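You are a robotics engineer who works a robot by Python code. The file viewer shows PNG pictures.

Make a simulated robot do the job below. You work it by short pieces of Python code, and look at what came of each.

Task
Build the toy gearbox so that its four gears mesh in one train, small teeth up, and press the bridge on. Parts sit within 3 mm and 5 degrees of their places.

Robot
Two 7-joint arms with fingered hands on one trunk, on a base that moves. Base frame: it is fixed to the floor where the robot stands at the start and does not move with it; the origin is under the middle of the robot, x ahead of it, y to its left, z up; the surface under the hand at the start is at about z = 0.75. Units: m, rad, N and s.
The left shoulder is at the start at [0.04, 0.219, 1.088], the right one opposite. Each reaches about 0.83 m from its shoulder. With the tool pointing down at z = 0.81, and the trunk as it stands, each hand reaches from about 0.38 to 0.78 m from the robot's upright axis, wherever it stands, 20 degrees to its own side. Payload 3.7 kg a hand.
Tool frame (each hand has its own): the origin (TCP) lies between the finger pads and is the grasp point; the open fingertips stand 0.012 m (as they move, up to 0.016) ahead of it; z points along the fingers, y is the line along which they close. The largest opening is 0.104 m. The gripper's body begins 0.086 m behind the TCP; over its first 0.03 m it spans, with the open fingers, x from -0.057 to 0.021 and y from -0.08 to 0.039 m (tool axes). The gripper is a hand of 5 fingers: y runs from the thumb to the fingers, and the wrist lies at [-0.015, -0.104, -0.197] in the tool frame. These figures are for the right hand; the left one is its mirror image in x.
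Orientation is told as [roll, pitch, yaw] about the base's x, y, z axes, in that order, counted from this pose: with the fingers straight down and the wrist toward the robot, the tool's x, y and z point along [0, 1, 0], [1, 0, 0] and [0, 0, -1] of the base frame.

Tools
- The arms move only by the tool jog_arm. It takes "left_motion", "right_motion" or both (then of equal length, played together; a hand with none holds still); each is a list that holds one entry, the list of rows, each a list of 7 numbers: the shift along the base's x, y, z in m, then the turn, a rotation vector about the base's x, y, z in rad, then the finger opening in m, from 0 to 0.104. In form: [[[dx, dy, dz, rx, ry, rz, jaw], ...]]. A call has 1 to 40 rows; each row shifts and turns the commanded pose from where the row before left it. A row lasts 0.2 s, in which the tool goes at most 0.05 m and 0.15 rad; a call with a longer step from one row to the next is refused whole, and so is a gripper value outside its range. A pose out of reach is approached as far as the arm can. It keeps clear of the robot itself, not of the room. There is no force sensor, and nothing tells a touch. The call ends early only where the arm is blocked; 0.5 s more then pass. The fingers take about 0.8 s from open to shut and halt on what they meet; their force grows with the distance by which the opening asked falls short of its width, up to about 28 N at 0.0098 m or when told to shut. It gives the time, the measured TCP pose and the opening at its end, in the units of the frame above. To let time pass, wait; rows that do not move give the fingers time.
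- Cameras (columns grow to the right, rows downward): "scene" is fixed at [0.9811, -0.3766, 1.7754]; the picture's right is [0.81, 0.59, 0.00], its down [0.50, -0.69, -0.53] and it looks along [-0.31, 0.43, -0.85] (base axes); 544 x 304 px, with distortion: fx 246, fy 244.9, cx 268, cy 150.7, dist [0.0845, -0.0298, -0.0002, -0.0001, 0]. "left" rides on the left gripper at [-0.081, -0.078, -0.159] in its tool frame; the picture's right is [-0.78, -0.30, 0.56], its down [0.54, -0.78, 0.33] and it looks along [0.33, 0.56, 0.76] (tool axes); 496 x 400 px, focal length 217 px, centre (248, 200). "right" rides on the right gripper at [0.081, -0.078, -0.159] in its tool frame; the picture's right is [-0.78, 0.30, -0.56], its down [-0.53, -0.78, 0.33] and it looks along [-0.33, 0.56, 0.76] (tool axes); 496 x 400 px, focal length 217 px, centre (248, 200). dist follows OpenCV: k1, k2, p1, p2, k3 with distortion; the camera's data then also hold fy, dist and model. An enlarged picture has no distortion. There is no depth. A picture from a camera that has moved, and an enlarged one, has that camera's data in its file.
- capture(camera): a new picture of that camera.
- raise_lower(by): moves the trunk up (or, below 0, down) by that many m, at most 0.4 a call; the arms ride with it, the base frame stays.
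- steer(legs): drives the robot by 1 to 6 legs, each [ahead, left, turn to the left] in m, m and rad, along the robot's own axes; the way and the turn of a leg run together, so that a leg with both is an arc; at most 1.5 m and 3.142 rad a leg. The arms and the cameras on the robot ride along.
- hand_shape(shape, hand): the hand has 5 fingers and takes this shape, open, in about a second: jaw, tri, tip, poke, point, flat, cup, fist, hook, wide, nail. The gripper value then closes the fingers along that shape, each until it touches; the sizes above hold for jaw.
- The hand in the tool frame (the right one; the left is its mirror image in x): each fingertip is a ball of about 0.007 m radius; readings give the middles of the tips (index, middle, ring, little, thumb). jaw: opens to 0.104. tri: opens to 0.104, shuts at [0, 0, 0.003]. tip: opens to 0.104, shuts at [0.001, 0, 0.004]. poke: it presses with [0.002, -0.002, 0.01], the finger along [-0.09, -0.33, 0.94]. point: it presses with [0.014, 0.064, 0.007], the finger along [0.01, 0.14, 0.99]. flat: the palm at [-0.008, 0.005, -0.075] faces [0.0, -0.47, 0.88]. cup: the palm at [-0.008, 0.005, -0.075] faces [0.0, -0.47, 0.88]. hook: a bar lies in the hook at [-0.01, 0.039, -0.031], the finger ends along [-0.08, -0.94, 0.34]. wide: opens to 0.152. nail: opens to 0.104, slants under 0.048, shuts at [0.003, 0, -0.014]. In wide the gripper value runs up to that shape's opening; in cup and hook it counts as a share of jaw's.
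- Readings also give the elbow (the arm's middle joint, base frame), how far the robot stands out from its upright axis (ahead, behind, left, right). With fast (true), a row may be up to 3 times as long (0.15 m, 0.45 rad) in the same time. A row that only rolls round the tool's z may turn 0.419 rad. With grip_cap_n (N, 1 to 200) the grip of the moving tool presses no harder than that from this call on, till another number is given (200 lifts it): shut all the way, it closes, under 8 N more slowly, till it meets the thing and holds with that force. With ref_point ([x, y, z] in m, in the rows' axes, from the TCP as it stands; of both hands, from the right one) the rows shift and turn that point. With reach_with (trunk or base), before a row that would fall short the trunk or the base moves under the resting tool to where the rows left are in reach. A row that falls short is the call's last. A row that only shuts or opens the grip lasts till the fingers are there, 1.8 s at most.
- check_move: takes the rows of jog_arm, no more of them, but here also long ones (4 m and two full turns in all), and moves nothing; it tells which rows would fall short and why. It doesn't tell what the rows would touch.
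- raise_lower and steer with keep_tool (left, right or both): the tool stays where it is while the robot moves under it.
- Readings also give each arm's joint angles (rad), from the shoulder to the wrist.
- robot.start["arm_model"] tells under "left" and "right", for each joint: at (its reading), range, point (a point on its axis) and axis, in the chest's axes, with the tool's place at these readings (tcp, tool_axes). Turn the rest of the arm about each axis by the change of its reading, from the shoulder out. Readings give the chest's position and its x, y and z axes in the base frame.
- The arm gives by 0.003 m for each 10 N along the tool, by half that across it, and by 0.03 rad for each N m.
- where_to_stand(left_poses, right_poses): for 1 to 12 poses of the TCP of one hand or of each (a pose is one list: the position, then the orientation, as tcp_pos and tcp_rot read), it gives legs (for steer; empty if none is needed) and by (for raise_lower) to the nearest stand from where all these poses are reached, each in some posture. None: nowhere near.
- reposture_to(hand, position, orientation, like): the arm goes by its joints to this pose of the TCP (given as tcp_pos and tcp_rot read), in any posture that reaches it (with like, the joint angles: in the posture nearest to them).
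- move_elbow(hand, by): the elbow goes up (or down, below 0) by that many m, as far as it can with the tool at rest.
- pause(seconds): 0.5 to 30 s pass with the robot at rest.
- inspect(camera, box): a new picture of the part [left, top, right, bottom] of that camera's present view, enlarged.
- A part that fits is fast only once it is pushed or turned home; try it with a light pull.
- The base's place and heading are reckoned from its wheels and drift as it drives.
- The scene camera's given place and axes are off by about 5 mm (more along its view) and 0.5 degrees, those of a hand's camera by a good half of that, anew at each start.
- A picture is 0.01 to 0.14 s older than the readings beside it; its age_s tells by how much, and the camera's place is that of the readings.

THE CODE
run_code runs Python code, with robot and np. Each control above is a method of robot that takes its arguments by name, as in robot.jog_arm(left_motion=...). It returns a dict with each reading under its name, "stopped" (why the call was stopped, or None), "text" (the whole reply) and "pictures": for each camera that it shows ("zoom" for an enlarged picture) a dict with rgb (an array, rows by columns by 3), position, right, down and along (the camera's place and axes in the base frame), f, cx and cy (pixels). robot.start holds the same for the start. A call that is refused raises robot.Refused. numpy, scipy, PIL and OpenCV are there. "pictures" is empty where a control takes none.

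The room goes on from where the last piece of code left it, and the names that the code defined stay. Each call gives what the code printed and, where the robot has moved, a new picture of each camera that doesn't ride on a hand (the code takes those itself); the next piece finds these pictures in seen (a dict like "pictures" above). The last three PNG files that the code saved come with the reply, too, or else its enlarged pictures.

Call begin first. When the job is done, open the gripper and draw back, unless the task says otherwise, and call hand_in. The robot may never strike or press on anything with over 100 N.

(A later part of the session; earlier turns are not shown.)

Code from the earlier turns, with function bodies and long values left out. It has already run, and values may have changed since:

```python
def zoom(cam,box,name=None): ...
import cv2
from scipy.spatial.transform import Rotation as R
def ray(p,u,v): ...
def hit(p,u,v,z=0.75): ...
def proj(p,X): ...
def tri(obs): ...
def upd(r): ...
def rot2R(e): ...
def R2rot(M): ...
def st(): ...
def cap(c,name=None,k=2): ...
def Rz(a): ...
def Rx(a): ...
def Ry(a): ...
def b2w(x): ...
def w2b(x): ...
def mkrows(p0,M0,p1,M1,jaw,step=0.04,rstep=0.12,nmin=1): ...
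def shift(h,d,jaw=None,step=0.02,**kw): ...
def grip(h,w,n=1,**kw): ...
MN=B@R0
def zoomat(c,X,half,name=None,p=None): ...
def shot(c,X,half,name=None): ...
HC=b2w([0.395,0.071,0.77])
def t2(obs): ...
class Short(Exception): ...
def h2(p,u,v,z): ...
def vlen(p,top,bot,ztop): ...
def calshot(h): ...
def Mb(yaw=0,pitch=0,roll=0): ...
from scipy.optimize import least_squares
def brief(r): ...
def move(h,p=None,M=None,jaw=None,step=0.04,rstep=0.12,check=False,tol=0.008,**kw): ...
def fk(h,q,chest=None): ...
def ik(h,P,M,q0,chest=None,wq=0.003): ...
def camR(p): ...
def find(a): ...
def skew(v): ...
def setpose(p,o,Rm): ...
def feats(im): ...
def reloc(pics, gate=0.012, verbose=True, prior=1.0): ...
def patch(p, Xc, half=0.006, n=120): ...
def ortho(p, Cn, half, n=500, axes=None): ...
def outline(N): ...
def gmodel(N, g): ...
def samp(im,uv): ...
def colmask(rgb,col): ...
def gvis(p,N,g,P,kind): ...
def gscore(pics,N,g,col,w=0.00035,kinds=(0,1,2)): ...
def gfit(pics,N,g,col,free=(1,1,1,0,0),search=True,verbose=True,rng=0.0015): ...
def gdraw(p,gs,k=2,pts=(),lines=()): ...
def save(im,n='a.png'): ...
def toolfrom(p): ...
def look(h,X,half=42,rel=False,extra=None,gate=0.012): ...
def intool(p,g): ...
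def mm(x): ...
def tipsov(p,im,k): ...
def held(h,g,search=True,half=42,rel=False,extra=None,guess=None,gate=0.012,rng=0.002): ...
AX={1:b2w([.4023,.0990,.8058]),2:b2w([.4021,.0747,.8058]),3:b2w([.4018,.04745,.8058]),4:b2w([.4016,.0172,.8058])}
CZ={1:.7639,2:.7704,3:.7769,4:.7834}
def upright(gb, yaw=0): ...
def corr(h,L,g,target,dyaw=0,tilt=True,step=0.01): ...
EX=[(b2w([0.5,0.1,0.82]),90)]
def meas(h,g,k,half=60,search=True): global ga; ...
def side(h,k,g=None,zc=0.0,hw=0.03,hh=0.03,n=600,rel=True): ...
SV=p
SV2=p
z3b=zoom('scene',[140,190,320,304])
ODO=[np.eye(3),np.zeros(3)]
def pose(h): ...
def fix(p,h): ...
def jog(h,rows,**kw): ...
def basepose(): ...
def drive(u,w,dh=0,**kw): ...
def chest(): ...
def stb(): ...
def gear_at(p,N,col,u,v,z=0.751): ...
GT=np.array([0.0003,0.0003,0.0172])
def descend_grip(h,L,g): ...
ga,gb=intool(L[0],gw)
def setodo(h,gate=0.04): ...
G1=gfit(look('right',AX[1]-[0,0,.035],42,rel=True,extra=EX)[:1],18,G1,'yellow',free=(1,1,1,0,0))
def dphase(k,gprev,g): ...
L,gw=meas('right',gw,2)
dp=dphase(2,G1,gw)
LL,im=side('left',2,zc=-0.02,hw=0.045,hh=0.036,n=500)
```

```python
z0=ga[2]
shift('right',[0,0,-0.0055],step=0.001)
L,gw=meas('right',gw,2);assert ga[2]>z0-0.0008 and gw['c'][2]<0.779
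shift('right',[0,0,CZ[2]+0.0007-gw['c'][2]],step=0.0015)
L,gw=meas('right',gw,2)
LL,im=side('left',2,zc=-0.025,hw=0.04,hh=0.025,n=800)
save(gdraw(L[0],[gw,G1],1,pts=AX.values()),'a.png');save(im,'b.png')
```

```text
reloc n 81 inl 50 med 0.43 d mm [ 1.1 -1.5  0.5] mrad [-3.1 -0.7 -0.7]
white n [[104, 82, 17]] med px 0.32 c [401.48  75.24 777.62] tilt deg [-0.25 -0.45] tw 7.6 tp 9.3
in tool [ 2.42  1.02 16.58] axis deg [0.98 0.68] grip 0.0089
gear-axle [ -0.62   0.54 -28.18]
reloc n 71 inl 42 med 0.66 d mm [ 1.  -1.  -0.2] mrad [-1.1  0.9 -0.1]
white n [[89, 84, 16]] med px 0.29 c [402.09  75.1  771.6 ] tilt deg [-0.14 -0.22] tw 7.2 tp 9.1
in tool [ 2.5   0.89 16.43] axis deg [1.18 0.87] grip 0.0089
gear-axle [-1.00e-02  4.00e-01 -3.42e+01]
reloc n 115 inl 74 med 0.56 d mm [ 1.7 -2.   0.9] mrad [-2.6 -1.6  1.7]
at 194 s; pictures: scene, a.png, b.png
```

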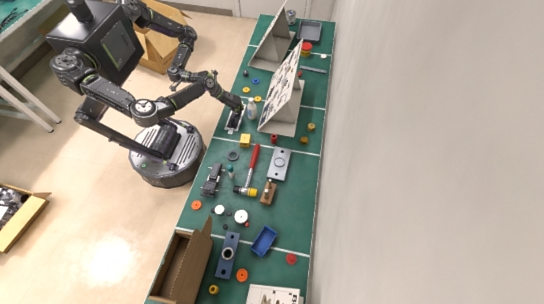

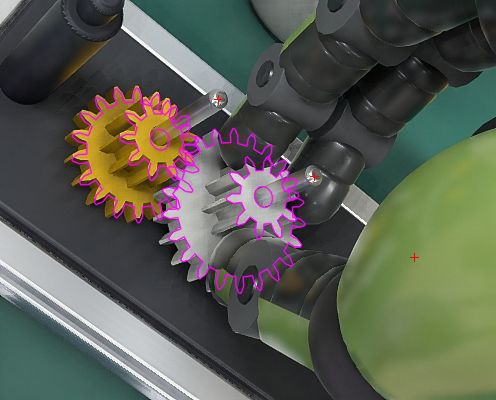

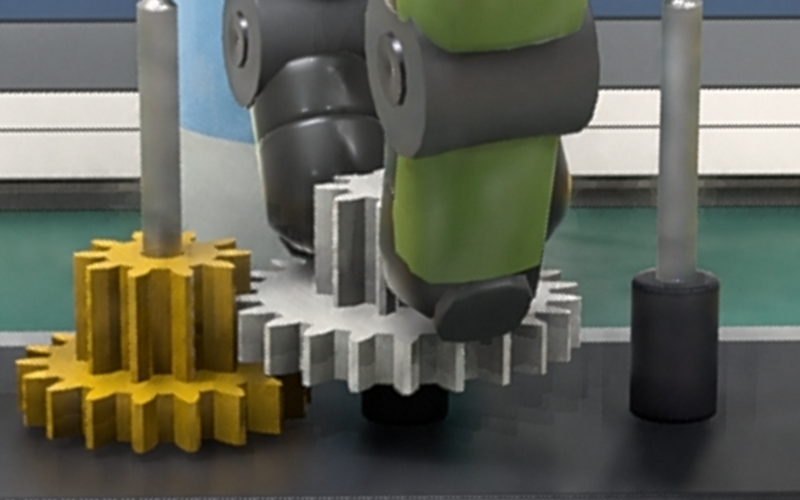

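```python
shift('right',[0,0,-0.0005])
grip('right',0.023,n=2)
shift('right',[0,0,0.05],step=0.01)
move('right',b2w([0.37,0.02,0.87]),MN,step=0.03)
L=look('right',AX[2]-[0,0,0.03],50,rel=True,extra=EX)
G1=gfit(L[:1],18,G1,'yellow')
G2=gfit(L[:1],22,dict(gw,c=np.r_[AX[2][:2],CZ[2]],R=np.eye(3)),'white');print(np.degrees(dphase(2,G1,G2)))
LL,im=side('left',2,zc=-0.025,hw=0.04,hh=0.025,n=640)
save(np.hstack([gdraw(L[0],[G1,G2],1,pts=AX.values()),im]),'a.png')
move('left',b2w([0.28,0.24,0.87]),Mb(0,-0.6))
move('left',b2w([0.28,0.30,0.97]),Mb(0,-0.3))
move('left',b2w([0.25,0.34,1.08]),MN)
move('right',b2w([0.34,-0.10,1.0]),MN)
move('right',b2w([0.30,-0.25,1.08]),Mb(-0.6))
p=fix(cap('right'),'right');SV3=fix(zoomat('right',b2w([0.5,-0.65,0.92]),110,'b.png',p),'right');stb()
```

```text
reloc n 102 inl 77 med 0.45 d mm [ 1.  -1.2  1.1] mrad [-2.4 -0.4 -0.8]
yellow n [[114, 97, 16]] med px 0.29 c [401.62  98.99 765.52] tilt deg [0. 0.] tw 17.3 tp 7.3
white n [[229, 94, 16]] med px 0.31 c [401.54  74.73 771.73] tilt deg [0. 0.] tw 4.8 tp 6.3
2.4743582189094204
reloc n 170 inl 106 med 0.57 d mm [ 2.  -1.3 -1. ] mrad [ 0.9 -2.2 -0.5]
left [ 248.  339. 1080.] [ 0.006  0.008 -0.001] 0.0199 elbow [  33.  569. 1116.] q [ 1.57  1.01 -0.91  2.07  1.32 -1.81  0.92]
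right [ 301. -251. 1080.] [ 0.006  0.001 -0.6  ] 0.0226 elbow [  16. -393. 1149.] q [ 1.8   1.04 -1.28  1.82 -1.99  1.84 -1.93]
base [-0.191  0.098 -0.004] chest z 1.1025 out [0.543, 0.379, 0.555, 0.555]
at 205 s; pictures: scene, a.png, b.png
```

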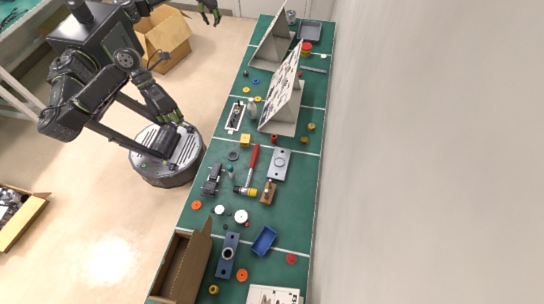

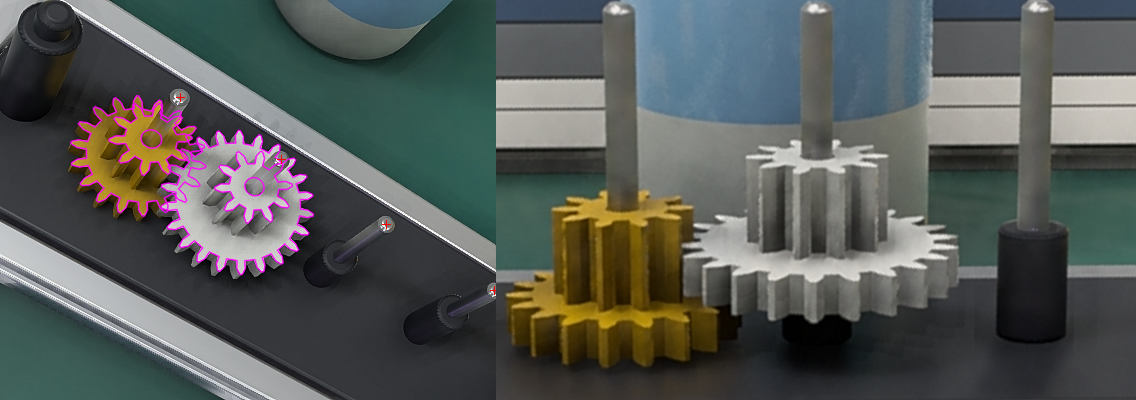

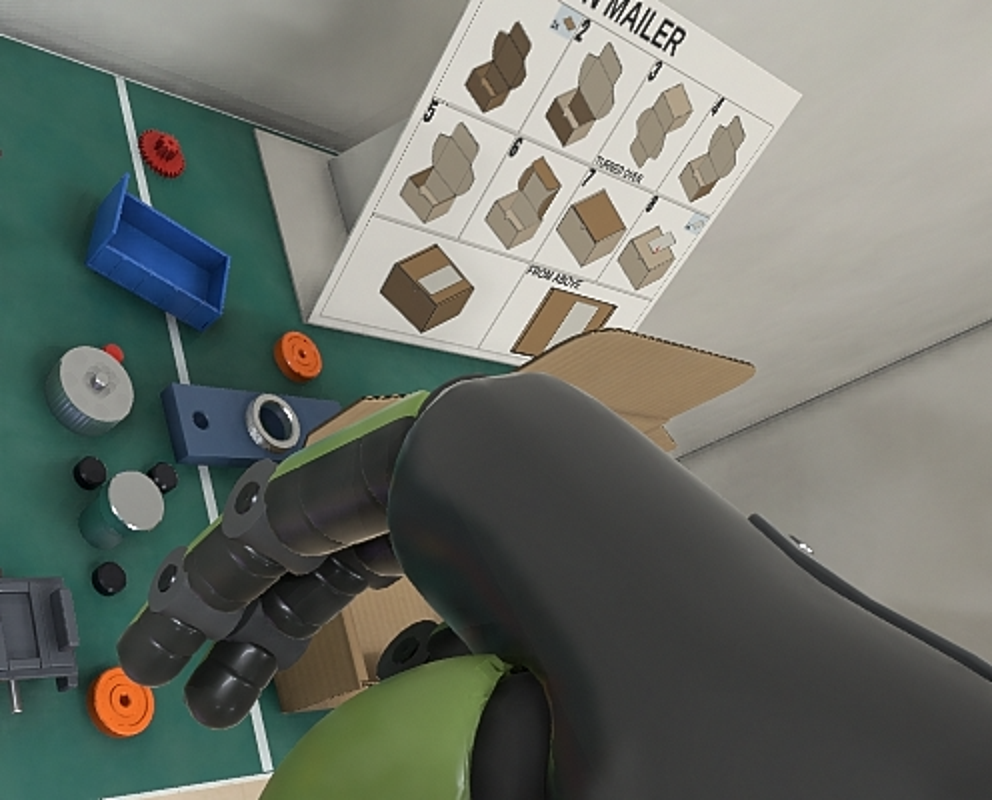

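```python
def onplane(p,u,v,uu):
    o,d=ray(p,u,v);o,d=w2b(o),w2b(d);return o+d*(uu-o[0])/d[0]
print('tab far',[mm(w2b(x)) if i==0 else x for i,x in enumerate(t2([(SV2,663,175),(SV3,755,368),(SV,785,370)]))])
print(mm(onplane(SV3,605/2,328/2,0.465)),mm(onplane(SV3,755/2,368/2,0.465)),mm(onplane(z3b,214,68,0.465)),mm(onplane(z3b,178,110,0.465)))
def rb(x):
    u,w,h_=basepose();return b2w(np.array([u,w,0])+Rz(h_)@x)
move('right',rb([0.33,-0.48,1.10]),Mb(-0.8))
move('left',rb([0.36,0.42,1.12]),Mb(0.3));grip('left',0.03)
stb()
drive(-0.13,0.098)
drive(-0.13,-0.56,-0.5)
drive(0.04,-0.56,-0.5)
stb()
p=fix(cap('left','a.png'),'left')
```

```text
tab far [array([ 482.4 , -767.05, 1017.53]), [0.0014, 0.0007, 0.0011]]
[ 465.   -561.58 1038.95] [ 465.   -712.02 1037.29] [ 465.   -508.18  865.71] [ 465.   -588.46  952.93]
left [ 171.  518. 1120.] [-0.001 -0.008  0.297] 0.0284 elbow [-114.  626. 1122.] q [ 1.54  1.5  -0.74  2.02  1.44 -1.83  0.72]
right [ 137. -382. 1100.] [-0.005 -0.005 -0.797] 0.0226 elbow [-143. -445. 1122.] q [ 1.88  1.57 -1.14  2.1  -1.87  1.99 -2.06]
base [-0.191  0.098 -0.004] chest z 1.1079 out [0.419, 0.377, 0.601, 0.601]

base [-0.132  0.09   0.   ]

base [-0.132 -0.547 -0.506]

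base [ 0.039 -0.563 -0.505]
left [ 564. -362. 1120.] [ 0.001 -0.002 -0.197] 0.0285 elbow [ 369. -134. 1123.] q [ 1.55  1.49 -0.74  2.02  1.44 -1.84  0.73]
right [  102. -1136.  1100.] [-0.007 -0.004 -1.3  ] 0.0226 elbow [ -175. -1058.  1120.] q [ 1.88  1.57 -1.14  2.1  -1.87  1.99 -2.06]
base [ 0.039 -0.563 -0.505] chest z 1.1072 out [0.419, 0.377, 0.601, 0.601]
at 219 s; pictures: scene, a.png
```

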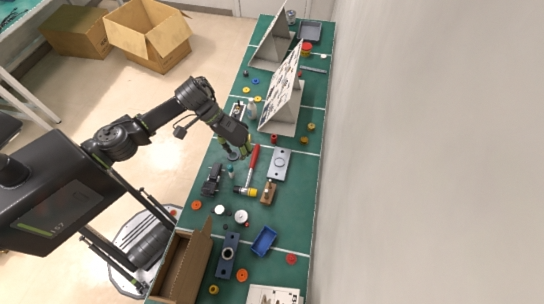

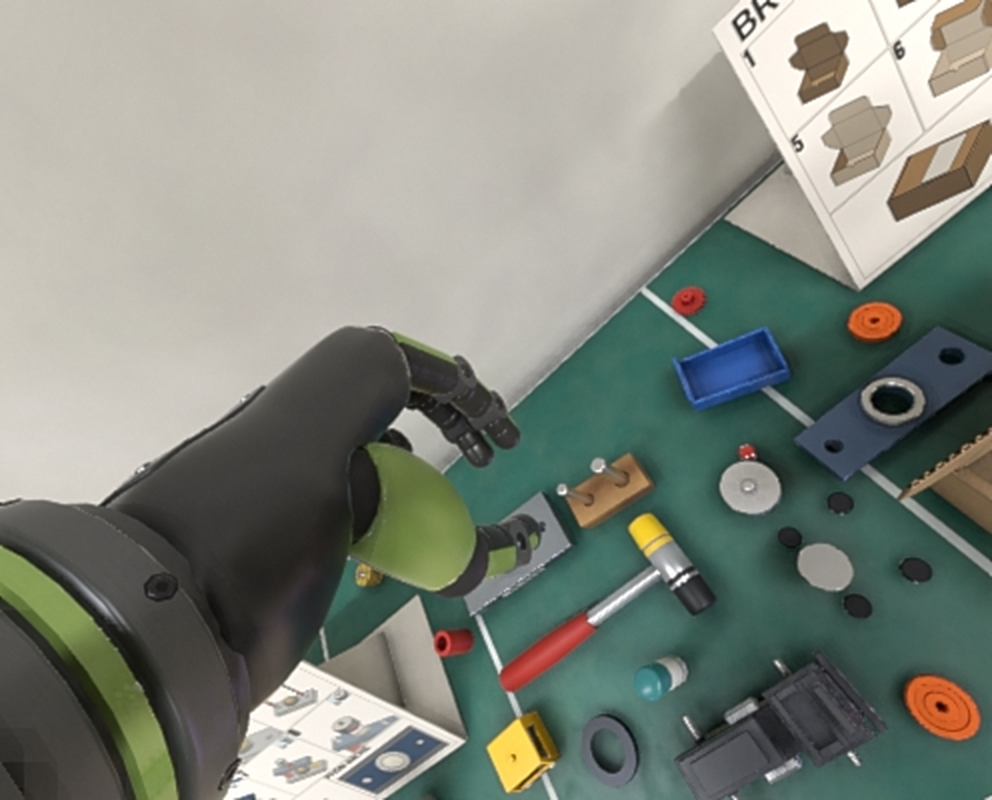

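```python
Rc=h2(p,689,299,0.76);print(mm(w2b(Rc)),'stand',mm(w2b(h2(p,860,288,0.75))),mm(w2b(h2(p,722,219,0.75))),'tray',mm(w2b(h2(p,766,328,0.78))),mm(w2b(h2(p,672,358,0.79))))
MR=Mb(-0.2)
move('left',b2w([0.68,-0.46,1.05]),MR);stb()
move('left',b2w([0.745,-0.53,0.90]),MR);stb()
L=look('left',np.r_[Rc[:2],0.76],42)
save(np.hstack([L[0]['rgb'],L[1]['rgb']]))
```

```text
[ 790.95 -572.72  760.  ] stand [ 663.62 -686.24  750.  ] [ 855.47 -682.91  750.  ] tray [ 684.84 -589.64  780.  ] [ 727.74 -499.45  790.  ]
left [ 681. -461. 1050.] [ 0.002 -0.002 -0.197] 0.0285 elbow [ 445. -214. 1097.] q [ 1.41  1.14 -0.88  1.73  1.1  -1.66  0.73]
right [  102. -1136.  1100.] [-0.006 -0.004 -1.298] 0.0226 elbow [ -175. -1058.  1120.] q [ 1.88  1.57 -1.14  2.1  -1.87  1.99 -2.06]
base [ 0.039 -0.563 -0.505] chest z 1.1072 out [0.569, 0.377, 0.574, 0.601]
left [ 745. -529.  898.] [-0.005  0.003 -0.202] 0.0285 elbow [ 467. -269. 1044.] q [ 1.21  0.94 -1.05  1.48  0.89 -1.3   0.78]
right [  101. -1137.  1101.] [-0.006 -0.004 -1.298] 0.0226 elbow [ -172. -1056.  1119.] q [ 1.89  1.57 -1.14  2.09 -1.86  2.   -2.07]
base [ 0.039 -0.563 -0.505] chest z 1.1031 out [0.658, 0.379, 0.538, 0.601]
at 222 s; pictures: scene, a.png
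```

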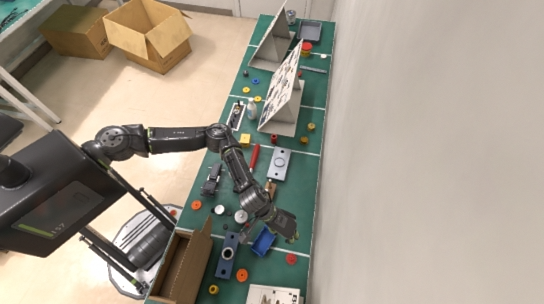

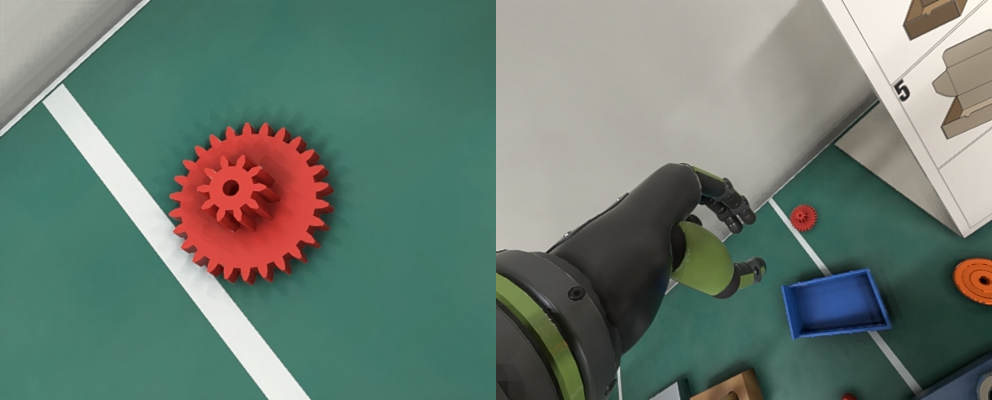

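```python
gr_=gear_at(L[0],26,'red',231,188);im0=gdraw(L[0],[gr_],1)
print('edge',mm(w2b(hit(L[0],2,136,0.751))),mm(w2b(hit(L[0],148,2,0.751))),'stand',mm(w2b(hit(L[1],964-496,237,0.751))),mm(w2b(hit(L[1],835-496,144,0.751))),'tray',mm(w2b(hit(L[1],782-496,284,0.785))),mm(w2b(hit(L[1],868-496,269,0.775))))
z=fix(zoom('left',[290,60,400,180]),'left')
save(np.hstack([im0,z['rgb']]))
```

```text
red n [[264, 110, 24]] med px 0.30 c [ 792.9  -572.38  750.82] tilt deg [-0.  0.] tw 12.8 tp 0.3
edge [ 861.37 -530.34  751.  ] [ 860.75 -588.    751.  ] stand [ 661.08 -683.73  751.  ] [ 852.81 -685.47  751.  ] tray [ 729.02 -498.92  785.  ] [ 686.5 -590.8  775. ]
at 222 s; pictures: a.png
```

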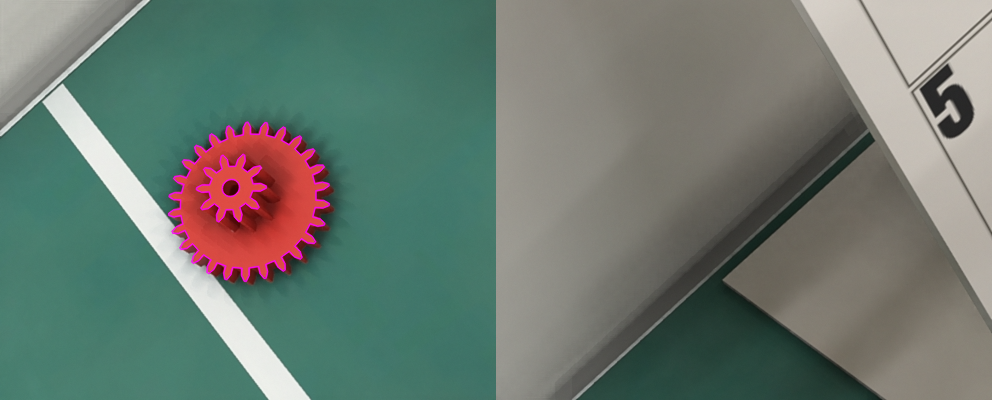

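```python
gt=GT*[-1,1,1]
move('left',gr_['c']-MR@gt+[0,0,0.075]+b2w([-0.004,0,0]),MR,step=0.02)
move('left',gr_['c']-MR@gt+[0,0,0.03],MR,step=0.012)
L=look('left',gr_['c']+[0,0,.01],46)
gr_=gfit(L[:1],26,gr_,'red',rng=0.003,verbose=False);gr_=gfit(L[:1],26,gr_,'red',search=False)
print('in tool',mm(intool(L[0],gr_)[0]));stb()
zs_=zoom('scene',[250,215,325,295])
save(np.hstack([gdraw(L[0],[gr_],1),L[1]['rgb']]));save(zs_['rgb'],'b.png')
```

```text
red n [[220, 109, 24]] med px 0.27 c [ 792.98 -572.17  750.77] tilt deg [-0. -0.] tw 12.8 tp 0.3
in tool [ 1.3  -0.31 47.19]
left [ 795. -572.  798.] [ 0.     0.002 -0.195] 0.0285 elbow [ 475. -339. 1009.] q [ 1.12  0.69 -1.09  1.06  0.78 -1.04  0.72]
right [  101. -1136.  1100.] [-0.008 -0.004 -1.3  ] 0.0226 elbow [ -176. -1056.  1124.] q [ 1.88  1.58 -1.15  2.1  -1.87  1.98 -2.06]
base [ 0.039 -0.563 -0.505] chest z 1.1097 out [0.722, 0.375, 0.479, 0.602]
at 225 s; pictures: scene, a.png, b.png
```

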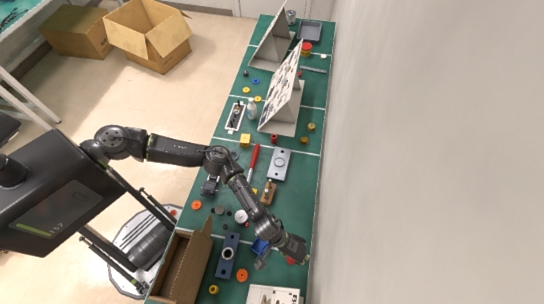

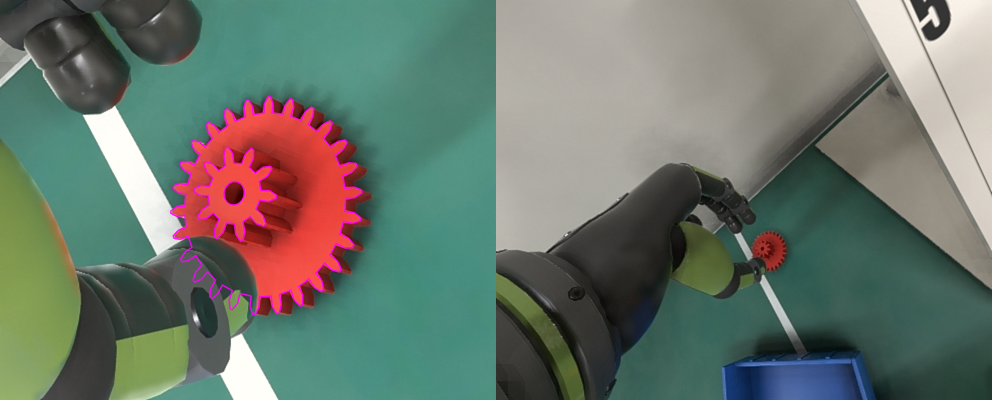

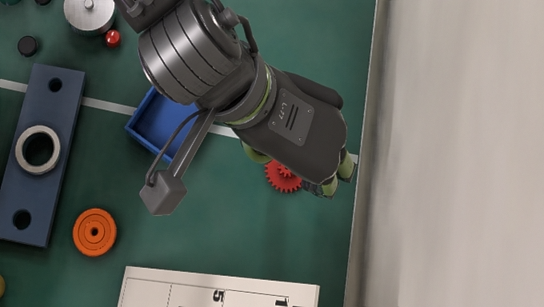

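```python
gr_=descend_grip('left',L,gr_)
L,gr_=held('left',gr_,rng=0.003,half=48,guess=GT*[-1,1,1]);ga,gb=intool(L[0],gr_)
save(np.hstack([gdraw(L[0],[gr_],1),L[1]['rgb']]))
```

```text
red n [[196, 108, 24]] med px 0.33 c [ 795.08 -571.38  750.9 ] tilt deg [-0.01 -0.  ] tw 12.8 tp 0.3
in tool [-0.3   1.17 22.08]
0.0121 [[-0.0091, 0.0107, 0.0044], [0.0088, 0.0114, 0.0044], [0.0252, -0.0075, -0.0551], [0.0362, -0.0082, -0.0615], [-0.0001, -0.0172, 0.003]]
red n [[100, 84, 24]] med px 0.34 c [ 792.78 -569.5   766.47] tilt deg [0.82 1.14] tw 10.1 tp 33.5
in tool [-0.94 -0.82 16.75] axis deg [1.42 0.51] grip 0.0103
at 230 s; pictures: scene, a.png
```

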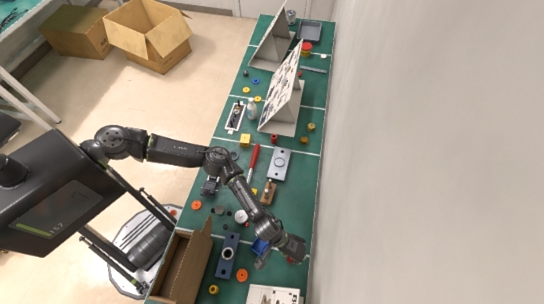

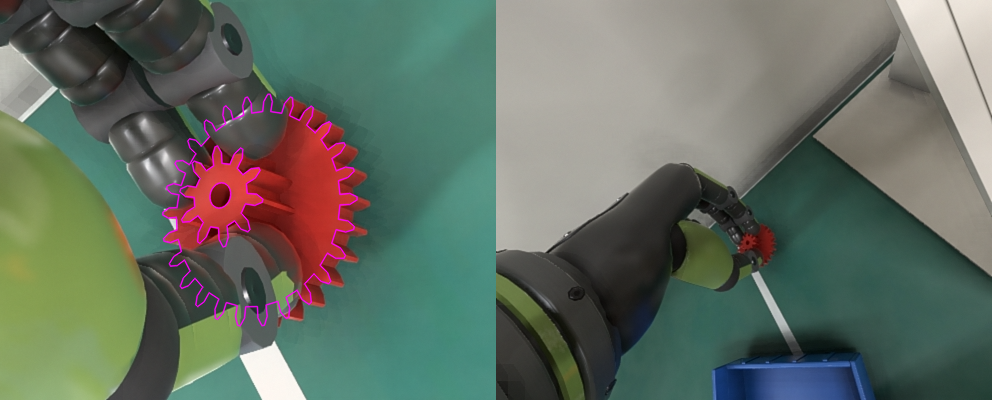

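```python
shift('left',b2w([-0.012,0.01,0.06]),step=0.015)
move('left',b2w([0.745,-0.53,0.91]),MR,step=0.03)
move('left',b2w([0.68,-0.46,1.05]),MR,step=0.03)
move('left',b2w([0.58,-0.38,1.10]),MR,step=0.03)
drive(-0.14,-0.56,-0.5)
u,w,h_=basepose();drive(u,w,0)
drive(-0.14,0.0)
drive(-0.196,0.03)
stb()
move('left',b2w([0.30,0.22,1.0]),MN,step=0.03)
move('left',b2w([0.35,0.14,0.93]),MN,step=0.03)
L=setodo('left')
L2=look('left',AX[2]-[0,0,.03],42,rel=True,extra=EX)
G2=gfit(L2[:1],22,G2,'white');stb()
save(gdraw(L[0],[G1,G2],2,pts=AX.values()))
```

```text
base [-0.141 -0.552 -0.507]

base [-0.141 -0.556  0.002]

base [-0.135 -0.012 -0.002]

base [-0.204  0.031 -0.007]
left [ 184.  453. 1099.] [ 0.    -0.002  0.311] 0.0095 elbow [-112.  564. 1119.] q [ 1.44  1.47 -0.73  2.03  1.38 -1.78  0.76]
right [ 133. -441. 1102.] [-0.005 -0.009 -0.793] 0.0226 elbow [-146. -508. 1123.] q [ 1.88  1.58 -1.14  2.1  -1.87  1.99 -2.06]
base [-0.204  0.031 -0.007] chest z 1.1091 out [0.431, 0.378, 0.602, 0.6]
reloc n 309 inl 250 med 0.27 d mm [-7.4 -3.7  0.8] mrad [-2.3 -3.  -4.1]
reloc n 292 inl 250 med 0.24 d mm [-0.  0. -0.] mrad [ 0. -0.  0.]
odo 0.007752283598078606 [-5.85 -7.39  0.  ]
reloc n 266 inl 228 med 0.24 d mm [0.  0.  1.1] mrad [ 0.3 -0.8  0.4]
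white n [[217, 94, 16]] med px 0.30 c [401.35  74.55 772.46] tilt deg [0. 0.] tw 4.8 tp 6.4
left [341. 139. 929.] [0.003 0.003 0.008] 0.0099 elbow [ 102.  399. 1042.] q [ 1.29  0.56 -1.13  1.79  0.81 -1.6   1.04]
right [ 132. -447. 1100.] [-0.005 -0.004 -0.787] 0.0226 elbow [-144. -510. 1119.] q [ 1.88  1.57 -1.14  2.09 -1.86  2.   -2.06]
base [-0.211  0.025 -0.001] chest z 1.106 out [0.599, 0.377, 0.444, 0.602]
at 250 s; pictures: scene, a.png
```

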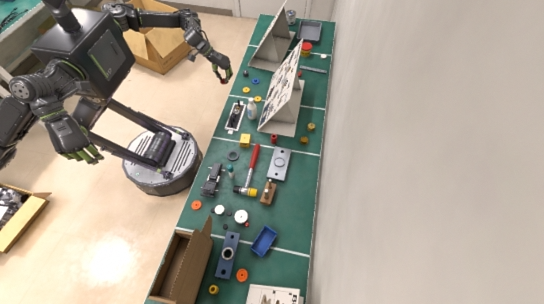

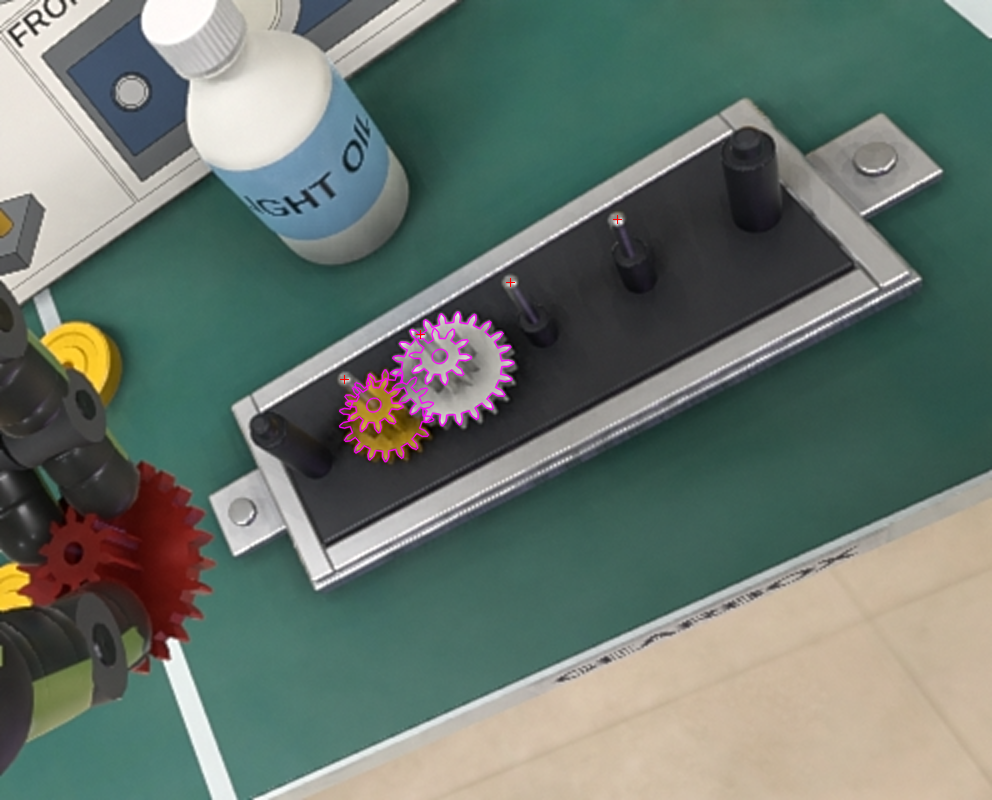

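```python
def repost(h,P,M,q0):
    q,e_=ik(h,P,M,np.array(q0,float),chest());print('q',q.round(2),round(e_,4))
    r=upd(robot.reposture_to(hand=h,position=list(map(float,ODO[0].T@(P-ODO[1]))),orientation=list(map(float,R2rot(ODO[0].T@M))),like=list(map(float,q))));brief(r)
repost('right',b2w([0.20,-0.32,1.06]),Mb(0,-0.2),[1.5,0.9,-0.86,2.08,1.1,-1.8,1.0]);stb()
move('right',b2w([0.27,-0.20,0.96]),Mb(0,-0.35))
move('right',b2w([0.27,-0.12,0.87]),Mb(0,-0.6))
move('right',b2w([0.255,-0.05,0.815]),Mb(0,-0.85))
move('left',b2w([0.38,0.07,0.88]),MN,step=0.03)
move('left',AX[3]+[0,0,0.03]-MN@ga,MN,step=0.02)
L,gr_=meas('left',gr_,3);dp=dphase(3,G2,gr_);print('dphase',np.degrees(dp));stb()
save(gdraw(L[0],[gr_,G2],2,pts=AX.values()),'a.png')
```

```text
q [ 0.67  1.18  0.06  2.28  1.19 -1.74  0.64] 0.0002

left [341. 139. 929.] [0.003 0.002 0.008] 0.01 elbow [ 103.  401. 1040.] q [ 1.28  0.56 -1.13  1.79  0.8  -1.59  1.04]
right [ 200. -319. 1060.] [ 0.003 -0.197  0.002] 0.0226 elbow [-146. -512. 1121.] q [ 1.29  1.58 -0.79  2.29  1.34 -1.32  0.75]
base [-0.211  0.025 -0.001] chest z 1.1115 out [0.598, 0.375, 0.444, 0.604]
reloc n 184 inl 137 med 0.36 d mm [-0.8  0.3  0.7] mrad [ 0.4  2.3 -0.1]
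red n [[11, 64, 24]] med px 0.23 c [399.2   47.29 836.92] tilt deg [ 1.5  -1.22] tw 13.1 tp 7.6
in tool [-0.97 -1.82 15.31] axis deg [-1.49  1.55] grip 0.0086
gear-axle [-2.6  -0.16 31.12]
dphase -3.101973440769391
left [402.  48. 852.] [-0.003 -0.001 -0.001] 0.0086 elbow [ 129.  303. 1007.] q [ 1.22  0.24 -1.23  1.37  0.63 -1.39  1.03]
right [256. -49. 814.] [-0.01  -0.842  0.004] 0.0226 elbow [  -0. -356.  887.] q [ 0.63  0.58 -1.49  2.08 -0.82 -1.48  1.57]
base [-0.211  0.025 -0.001] chest z 1.1108 out [0.658, 0.374, 0.351, 0.441]
at 261 s; pictures: scene, a.png
```

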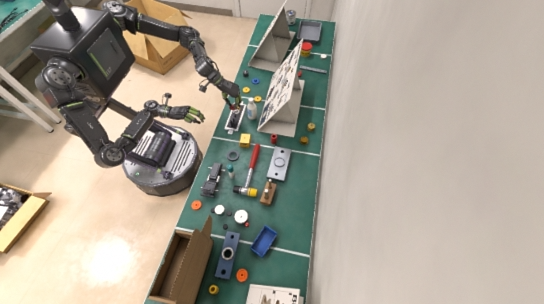

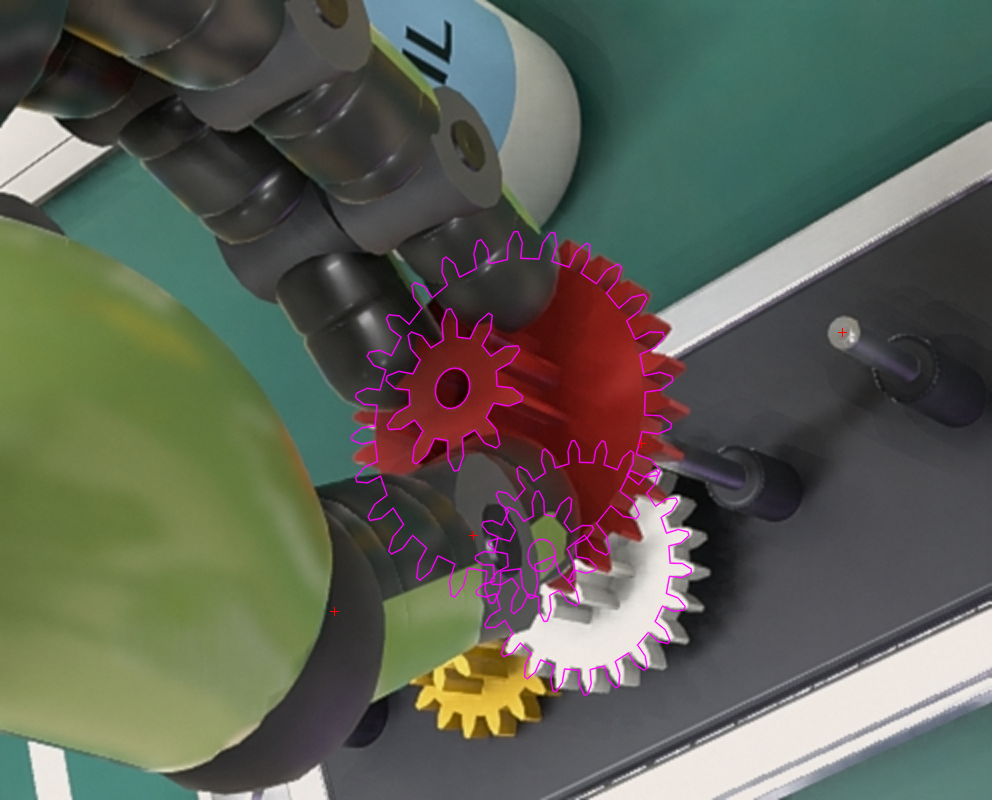

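```python
WV={'yellow':np.array([1,1,1.]),'white':np.array([1,1,1.]),'red':np.array([4,-1.5,-1.5]),'blue':np.array([-2,-0.5,3.5])}
def gscore(pics,N,g,col,w=0.00035,kinds=(0,1,2)):
    P,Nn,kind=gmodel(N,g);t=0
    for p in pics:
        if 'fl' not in p: p['fl']=cv2.GaussianBlur(p['rgb'].astype(np.float32),(0,0),0.7)
        v=gvis(p,N,g,P,kind)&np.isin(kind,kinds)
        a=samp(p['fl'],proj(p,P[v]-Nn[v]*w));b=samp(p['fl'],proj(p,P[v]+Nn[v]*w))
        t+=(np.clip((a-b)@WV[col],-20,80)*colmask(a,col)).sum()
    return t
def gfit(pics,N,g,col,free=(1,1,1,0,0),search=True,verbose=True,rng=0.0015):
    g=dict(g)
    if search:
        for key,n,kinds,gr,nt,w in(('tp',10,(1,2),np.arange(-rng,rng+1e-6,0.0005),12,.0005),('tp',10,(1,2),np.arange(-.0004,.00041,0.0002),24,.0003),('tw',N,(0,),np.arange(-.0009,.00091,0.0003),14,.0004)):
            best=(-1e9,)
            for dx in gr:
                for dy in gr:
                    for th in np.arange(nt)*2*np.pi/n/nt:
                        gg=dict(g,c=g['c']+g['R']@[dx,dy,0]);gg[key]=th;s_=gscore(pics,N,gg,col,w,kinds)
                        if s_>best[0]:best=(s_,gg)
            if key=='tp':g=best[1]
            else:g['tw']=best[1]['tw']
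    def app(g,x): return dict(c=g['c']+x[:3]/1000,R=R.from_rotvec([x[3]/30,x[4]/30,0]).as_matrix()@g['R'],tw=g['tw']+x[5]/30,tp=g['tp']+x[6]/30)
    for it,w in enumerate((.0008,.0007,.0006,.0005,.0004,.0004)):
        P,Nn,kind=gmodel(N,g);data=[]
        for p in pics:
            if 'fl' not in p: p['fl']=cv2.GaussianBlur(p['rgb'].astype(np.float32),(0,0),0.7)
            v=gvis(p,N,g,P,kind);ts=np.linspace(-w,w,33)
            prof=samp(p['fl'],proj(p,(P[:,None]+Nn[:,None]*ts[None,:,None]).reshape(-1,3)).reshape(len(P),33,2))
            gr=-np.gradient(prof@WV[col],axis=1)/(ts[1]-ts[0])/1000;i=gr.argmax(1);mx=gr.max(1)
            E=P+Nn*ts[i][:,None]
            v&=(i>0)&(i<32)&(mx>60)&colmask(samp(p['fl'],proj(p,E-Nn*0.00035)),col)
            T=np.cross(g['R'][:,2],Nn);t2_=proj(p,E+T*1e-4)-proj(p,E);n2=np.c_[t2_[:,1],-t2_[:,0]];n2/=np.linalg.norm(n2,axis=1)[:,None]
            data.append((p,v,proj(p,E)[v],n2[v]))
        def rs(x):
            Pm,_,_=gmodel(N,app(g,x));return np.concatenate([((proj(p,Pm[v])-E)*n2).sum(1) for p,v,E,n2 in data])
        pw=np.array([0.05 if f else 300 for f in free]+[0.05,0.05])
        s_=least_squares(lambda x:np.r_[rs(x),pw*x],np.zeros(7),loss='soft_l1',f_scale=0.4);er=rs(s_.x);g=app(g,s_.x)
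    g['N']=N;g['col']=col
    if verbose: print(col,'n',[[int((d[1]&(kind==k)).sum()) for k in range(3)] for d in data],'med px %.2f'%np.median(abs(er)),'c',(w2b(g['c'])*1000).round(2),'tilt deg',np.degrees(w2b(g['R'][:,2])[:2]).round(2),'tw %.1f tp %.1f'%(np.degrees(g['tw']),np.degrees(g['tp'])))
    return g
ga=np.array([-0.0005,-0.001,0.0168])
L,gr_=meas('left',gr_,3,half=48);dp=dphase(3,G2,gr_);print('dphase',np.degrees(dp))
LL,im=side('right',3,zc=0.015,hw=0.035,hh=0.028,n=700)
save(gdraw(L[0],[gr_],2,pts=AX.values()),'a.png');save(im,'b.png')
```

```text
reloc n 192 inl 142 med 0.36 d mm [-0.7  0.2  0.7] mrad [-0.1  2.3  0.1]
red n [[101, 83, 24]] med px 0.43 c [399.87  48.08 835.53] tilt deg [ 1.7  -1.36] tw 6.6 tp 7.8
in tool [-0.19 -1.18 16.74] axis deg [-1.62  1.72] grip 0.0086
gear-axle [-1.93  0.63 29.73]
dphase 3.450339660279756
reloc n 71 inl 43 med 0.58 d mm [ 0.3 -1.3 -0.5] mrad [ 0.5 -3.7  0.8]
at 261 s; pictures: a.png, b.png
```

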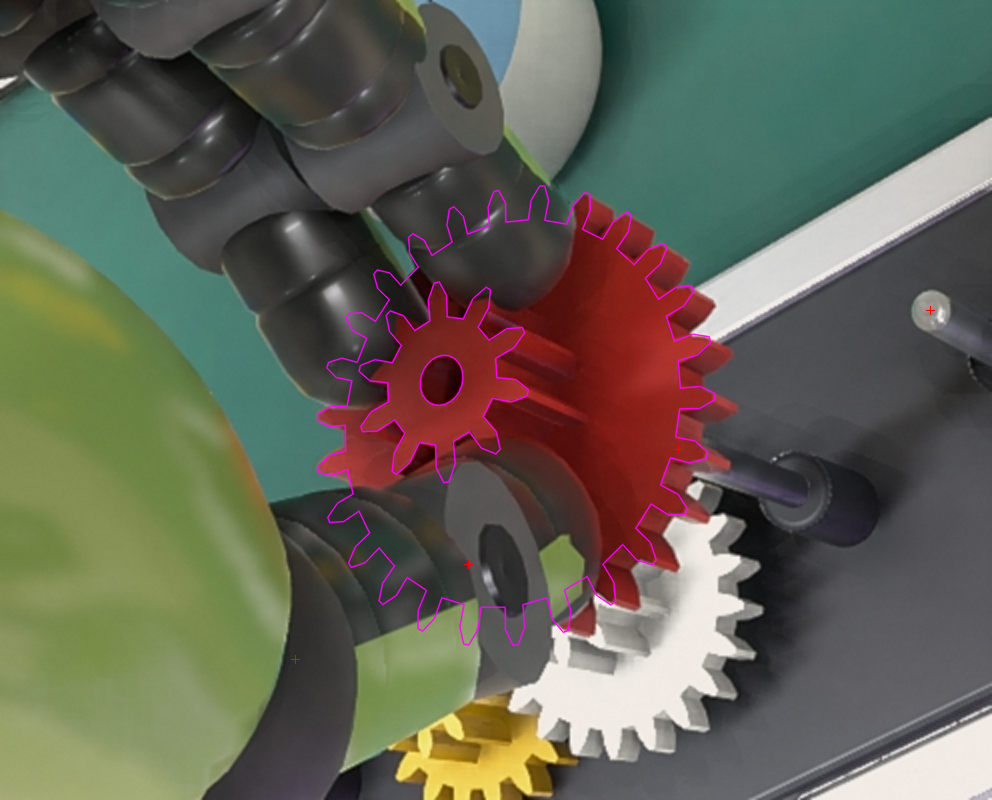

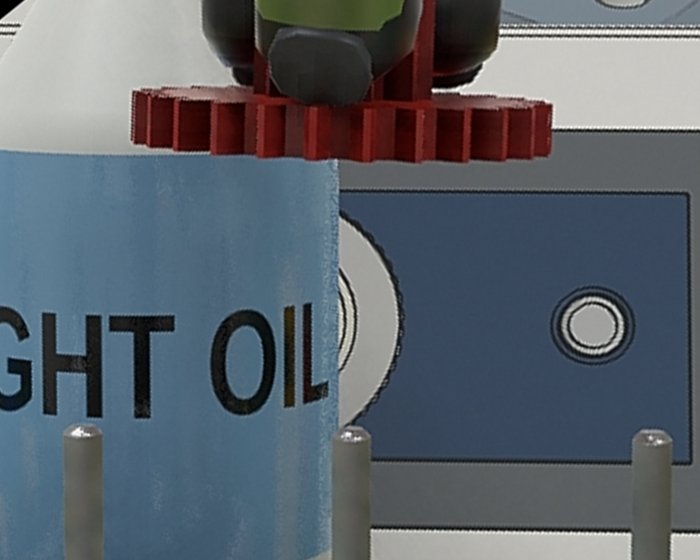

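```python
corr('left',L,gr_,AX[3]+[0,0,0.0045],dyaw=dp)
L,gr_=meas('left',gr_,3,half=48);dp=dphase(3,G2,gr_);print('dphase',np.degrees(dp))
LL,im=side('right',3,hw=0.025,hh=0.015,n=1000)
save(gdraw(L[0],[gr_,G2],1,pts=AX.values()),'a.png');save(im,'b.png')
```

```text
reloc n 179 inl 142 med 0.38 d mm [-1.4  1.6 -0.5] mrad [ 0.7  1.2 -2.1]
red n [[100, 79, 24]] med px 0.44 c [401.42  48.24 809.71] tilt deg [-0.12 -0.46] tw 10.4 tp 11.6
in tool [-0.16 -1.19 16.75] axis deg [-1.8  1.7] grip 0.0086
gear-axle [-0.38  0.79  3.91]
dphase -0.3727891362623215
reloc n 67 inl 39 med 0.68 d mm [-0.8 -1.1  0. ] mrad [-0.8 -3.5  1.1]
at 262 s; pictures: scene, a.png, b.png
```

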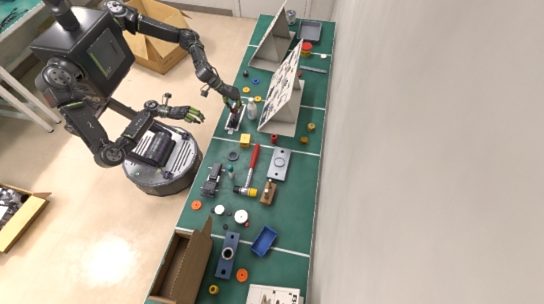

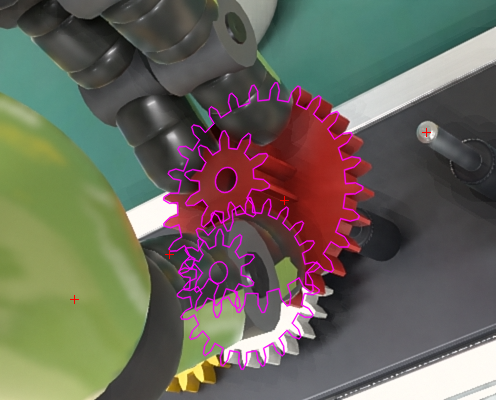

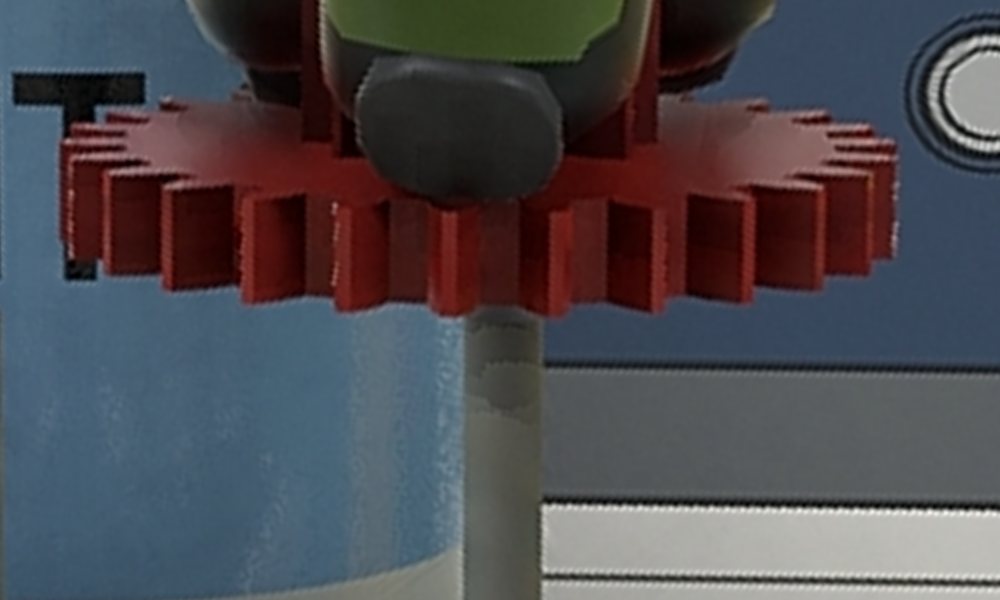

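```python
shift('left',b2w([-0.0001,-0.00115,-0.0003]))
L,gr_=meas('left',gr_,3,half=48);dp=dphase(3,G2,gr_);print('dphase',np.degrees(dp))
LL,im=side('right',3,hw=0.025,hh=0.01,n=1000)
save(im,'b.png')
```

```text
reloc n 177 inl 141 med 0.45 d mm [-0.3  0.1 -0.6] mrad [-2.3  0.4 -0.3]
red n [[108, 80, 24]] med px 0.45 c [401.73  46.81 809.07] tilt deg [-0.02  0.02] tw 10.1 tp 11.4
in tool [-0.26 -1.18 16.81] axis deg [-1.32  1.79] grip 0.0086
gear-axle [-0.07 -0.64  3.27]
dphase -0.09189193492449022
reloc n 59 inl 34 med 0.64 d mm [ 0.1 -1.1 -0.2] mrad [-0.7 -3.7  1.8]
at 263 s; pictures: scene, b.png
```

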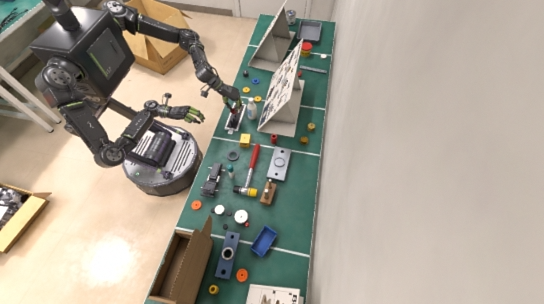

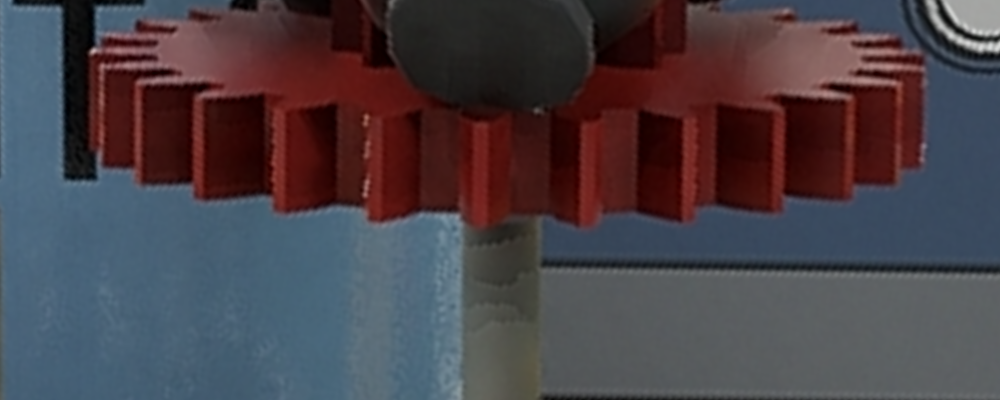

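```python
z0=ga[2]
shift('left',b2w([-0.0002,0.0002,-0.001]))
shift('left',[0,0,-0.007],step=0.0015)
L,gr_=meas('left',gr_,3,half=48);assert ga[2]>z0-0.001
shift('left',[0,0,0.7892-gr_['c'][2]],step=0.003)
L,gr_=meas('left',gr_,3,half=48);dp=dphase(3,G2,gr_);print('dphase',np.degrees(dp));assert ga[2]>z0-0.001
LL,im=side('right',3,zc=-0.02,hw=0.05,hh=0.025,n=800)
save(gdraw(L[0],[gr_,G2],1,pts=AX.values()),'a.png');save(im,'b.png')
```

```text
reloc n 164 inl 126 med 0.49 d mm [-0.6  0.3 -0.2] mrad [ 1.9 -2.1 -0.4]
red n [[101, 78, 24]] med px 0.38 c [401.48  46.91 801.5 ] tilt deg [-0.34 -1.82] tw 10.4 tp 11.7
in tool [ 0.16 -1.18 16.58] axis deg [-3.11  1.45] grip 0.0086
gear-axle [-0.32 -0.54 -4.3 ]
reloc n 152 inl 102 med 0.59 d mm [ 0.1  0.9 -1. ] mrad [ 0.  -0.  -0.4]
red n [[116, 76, 24]] med px 0.44 c [401.23  46.57 789.94] tilt deg [0.06 0.62] tw 9.7 tp 11.0
in tool [-0.28 -1.26 16.54] axis deg [-0.69  1.88] grip 0.0086
gear-axle [ -0.57  -0.88 -15.86]
dphase 0.31256946197418684
reloc n 59 inl 34 med 0.67 d mm [-1.1 -2.3  2. ] mrad [-2.5 -7.1 -0.6]
at 266 s; pictures: scene, a.png, b.png
```

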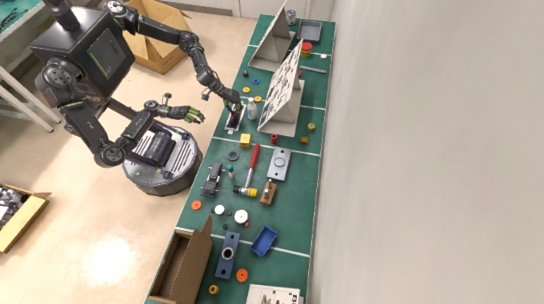

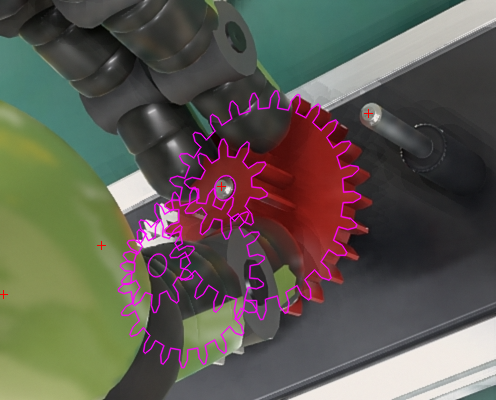

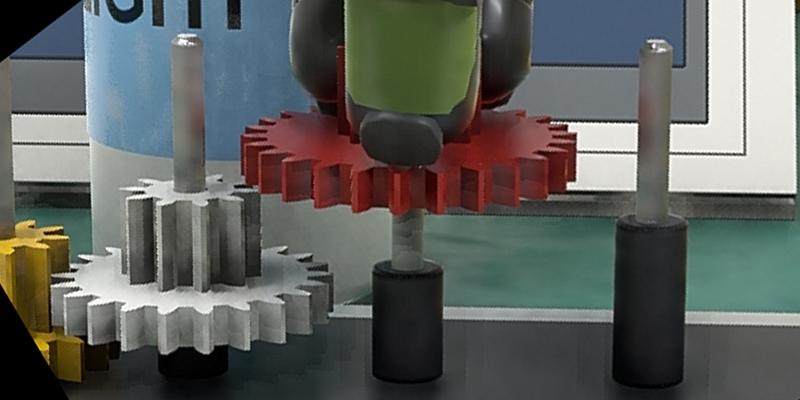

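```python
z0=ga[2]
shift('left',[0,0,-0.006],step=0.001)
L,gr_=meas('left',gr_,3,half=48);assert ga[2]>z0-0.0008 and gr_['c'][2]<0.7855
shift('left',[0,0,CZ[3]+0.0008-gr_['c'][2]],step=0.0015)
L,gr_=meas('left',gr_,3,half=48)
LL,im=side('right',3,zc=-0.02,hw=0.05,hh=0.025,n=800)
save(gdraw(L[0],[gr_,G2],1,pts=AX.values()),'a.png');save(im,'b.png')
```

```text
reloc n 146 inl 99 med 0.59 d mm [-0.1  0.5 -0.6] mrad [ 1.1 -0.1  0.1]
red n [[113, 71, 15]] med px 0.44 c [401.49  46.61 783.5 ] tilt deg [0.02 0.58] tw 9.5 tp 10.7
in tool [ 0.09 -1.22 16.74] axis deg [-0.74  1.87] grip 0.0085
gear-axle [ -0.31  -0.84 -22.3 ]
reloc n 148 inl 99 med 0.62 d mm [-1.1  1.2  0.1] mrad [ 2.9 -1.2 -1.3]
red n [[111, 69, 13]] med px 0.44 c [401.76  46.6  776.98] tilt deg [-1.15  0.13] tw 10.0 tp 11.2
in tool [ 0.14 -1.15 16.75] axis deg [-1.13  0.86] grip 0.0076
gear-axle [ -0.04  -0.85 -28.82]
reloc n 57 inl 34 med 0.66 d mm [ 0.8 -2.1 -0.2] mrad [ 0.3 -6.3  2.3]
at 268 s; pictures: scene, a.png, b.png
```

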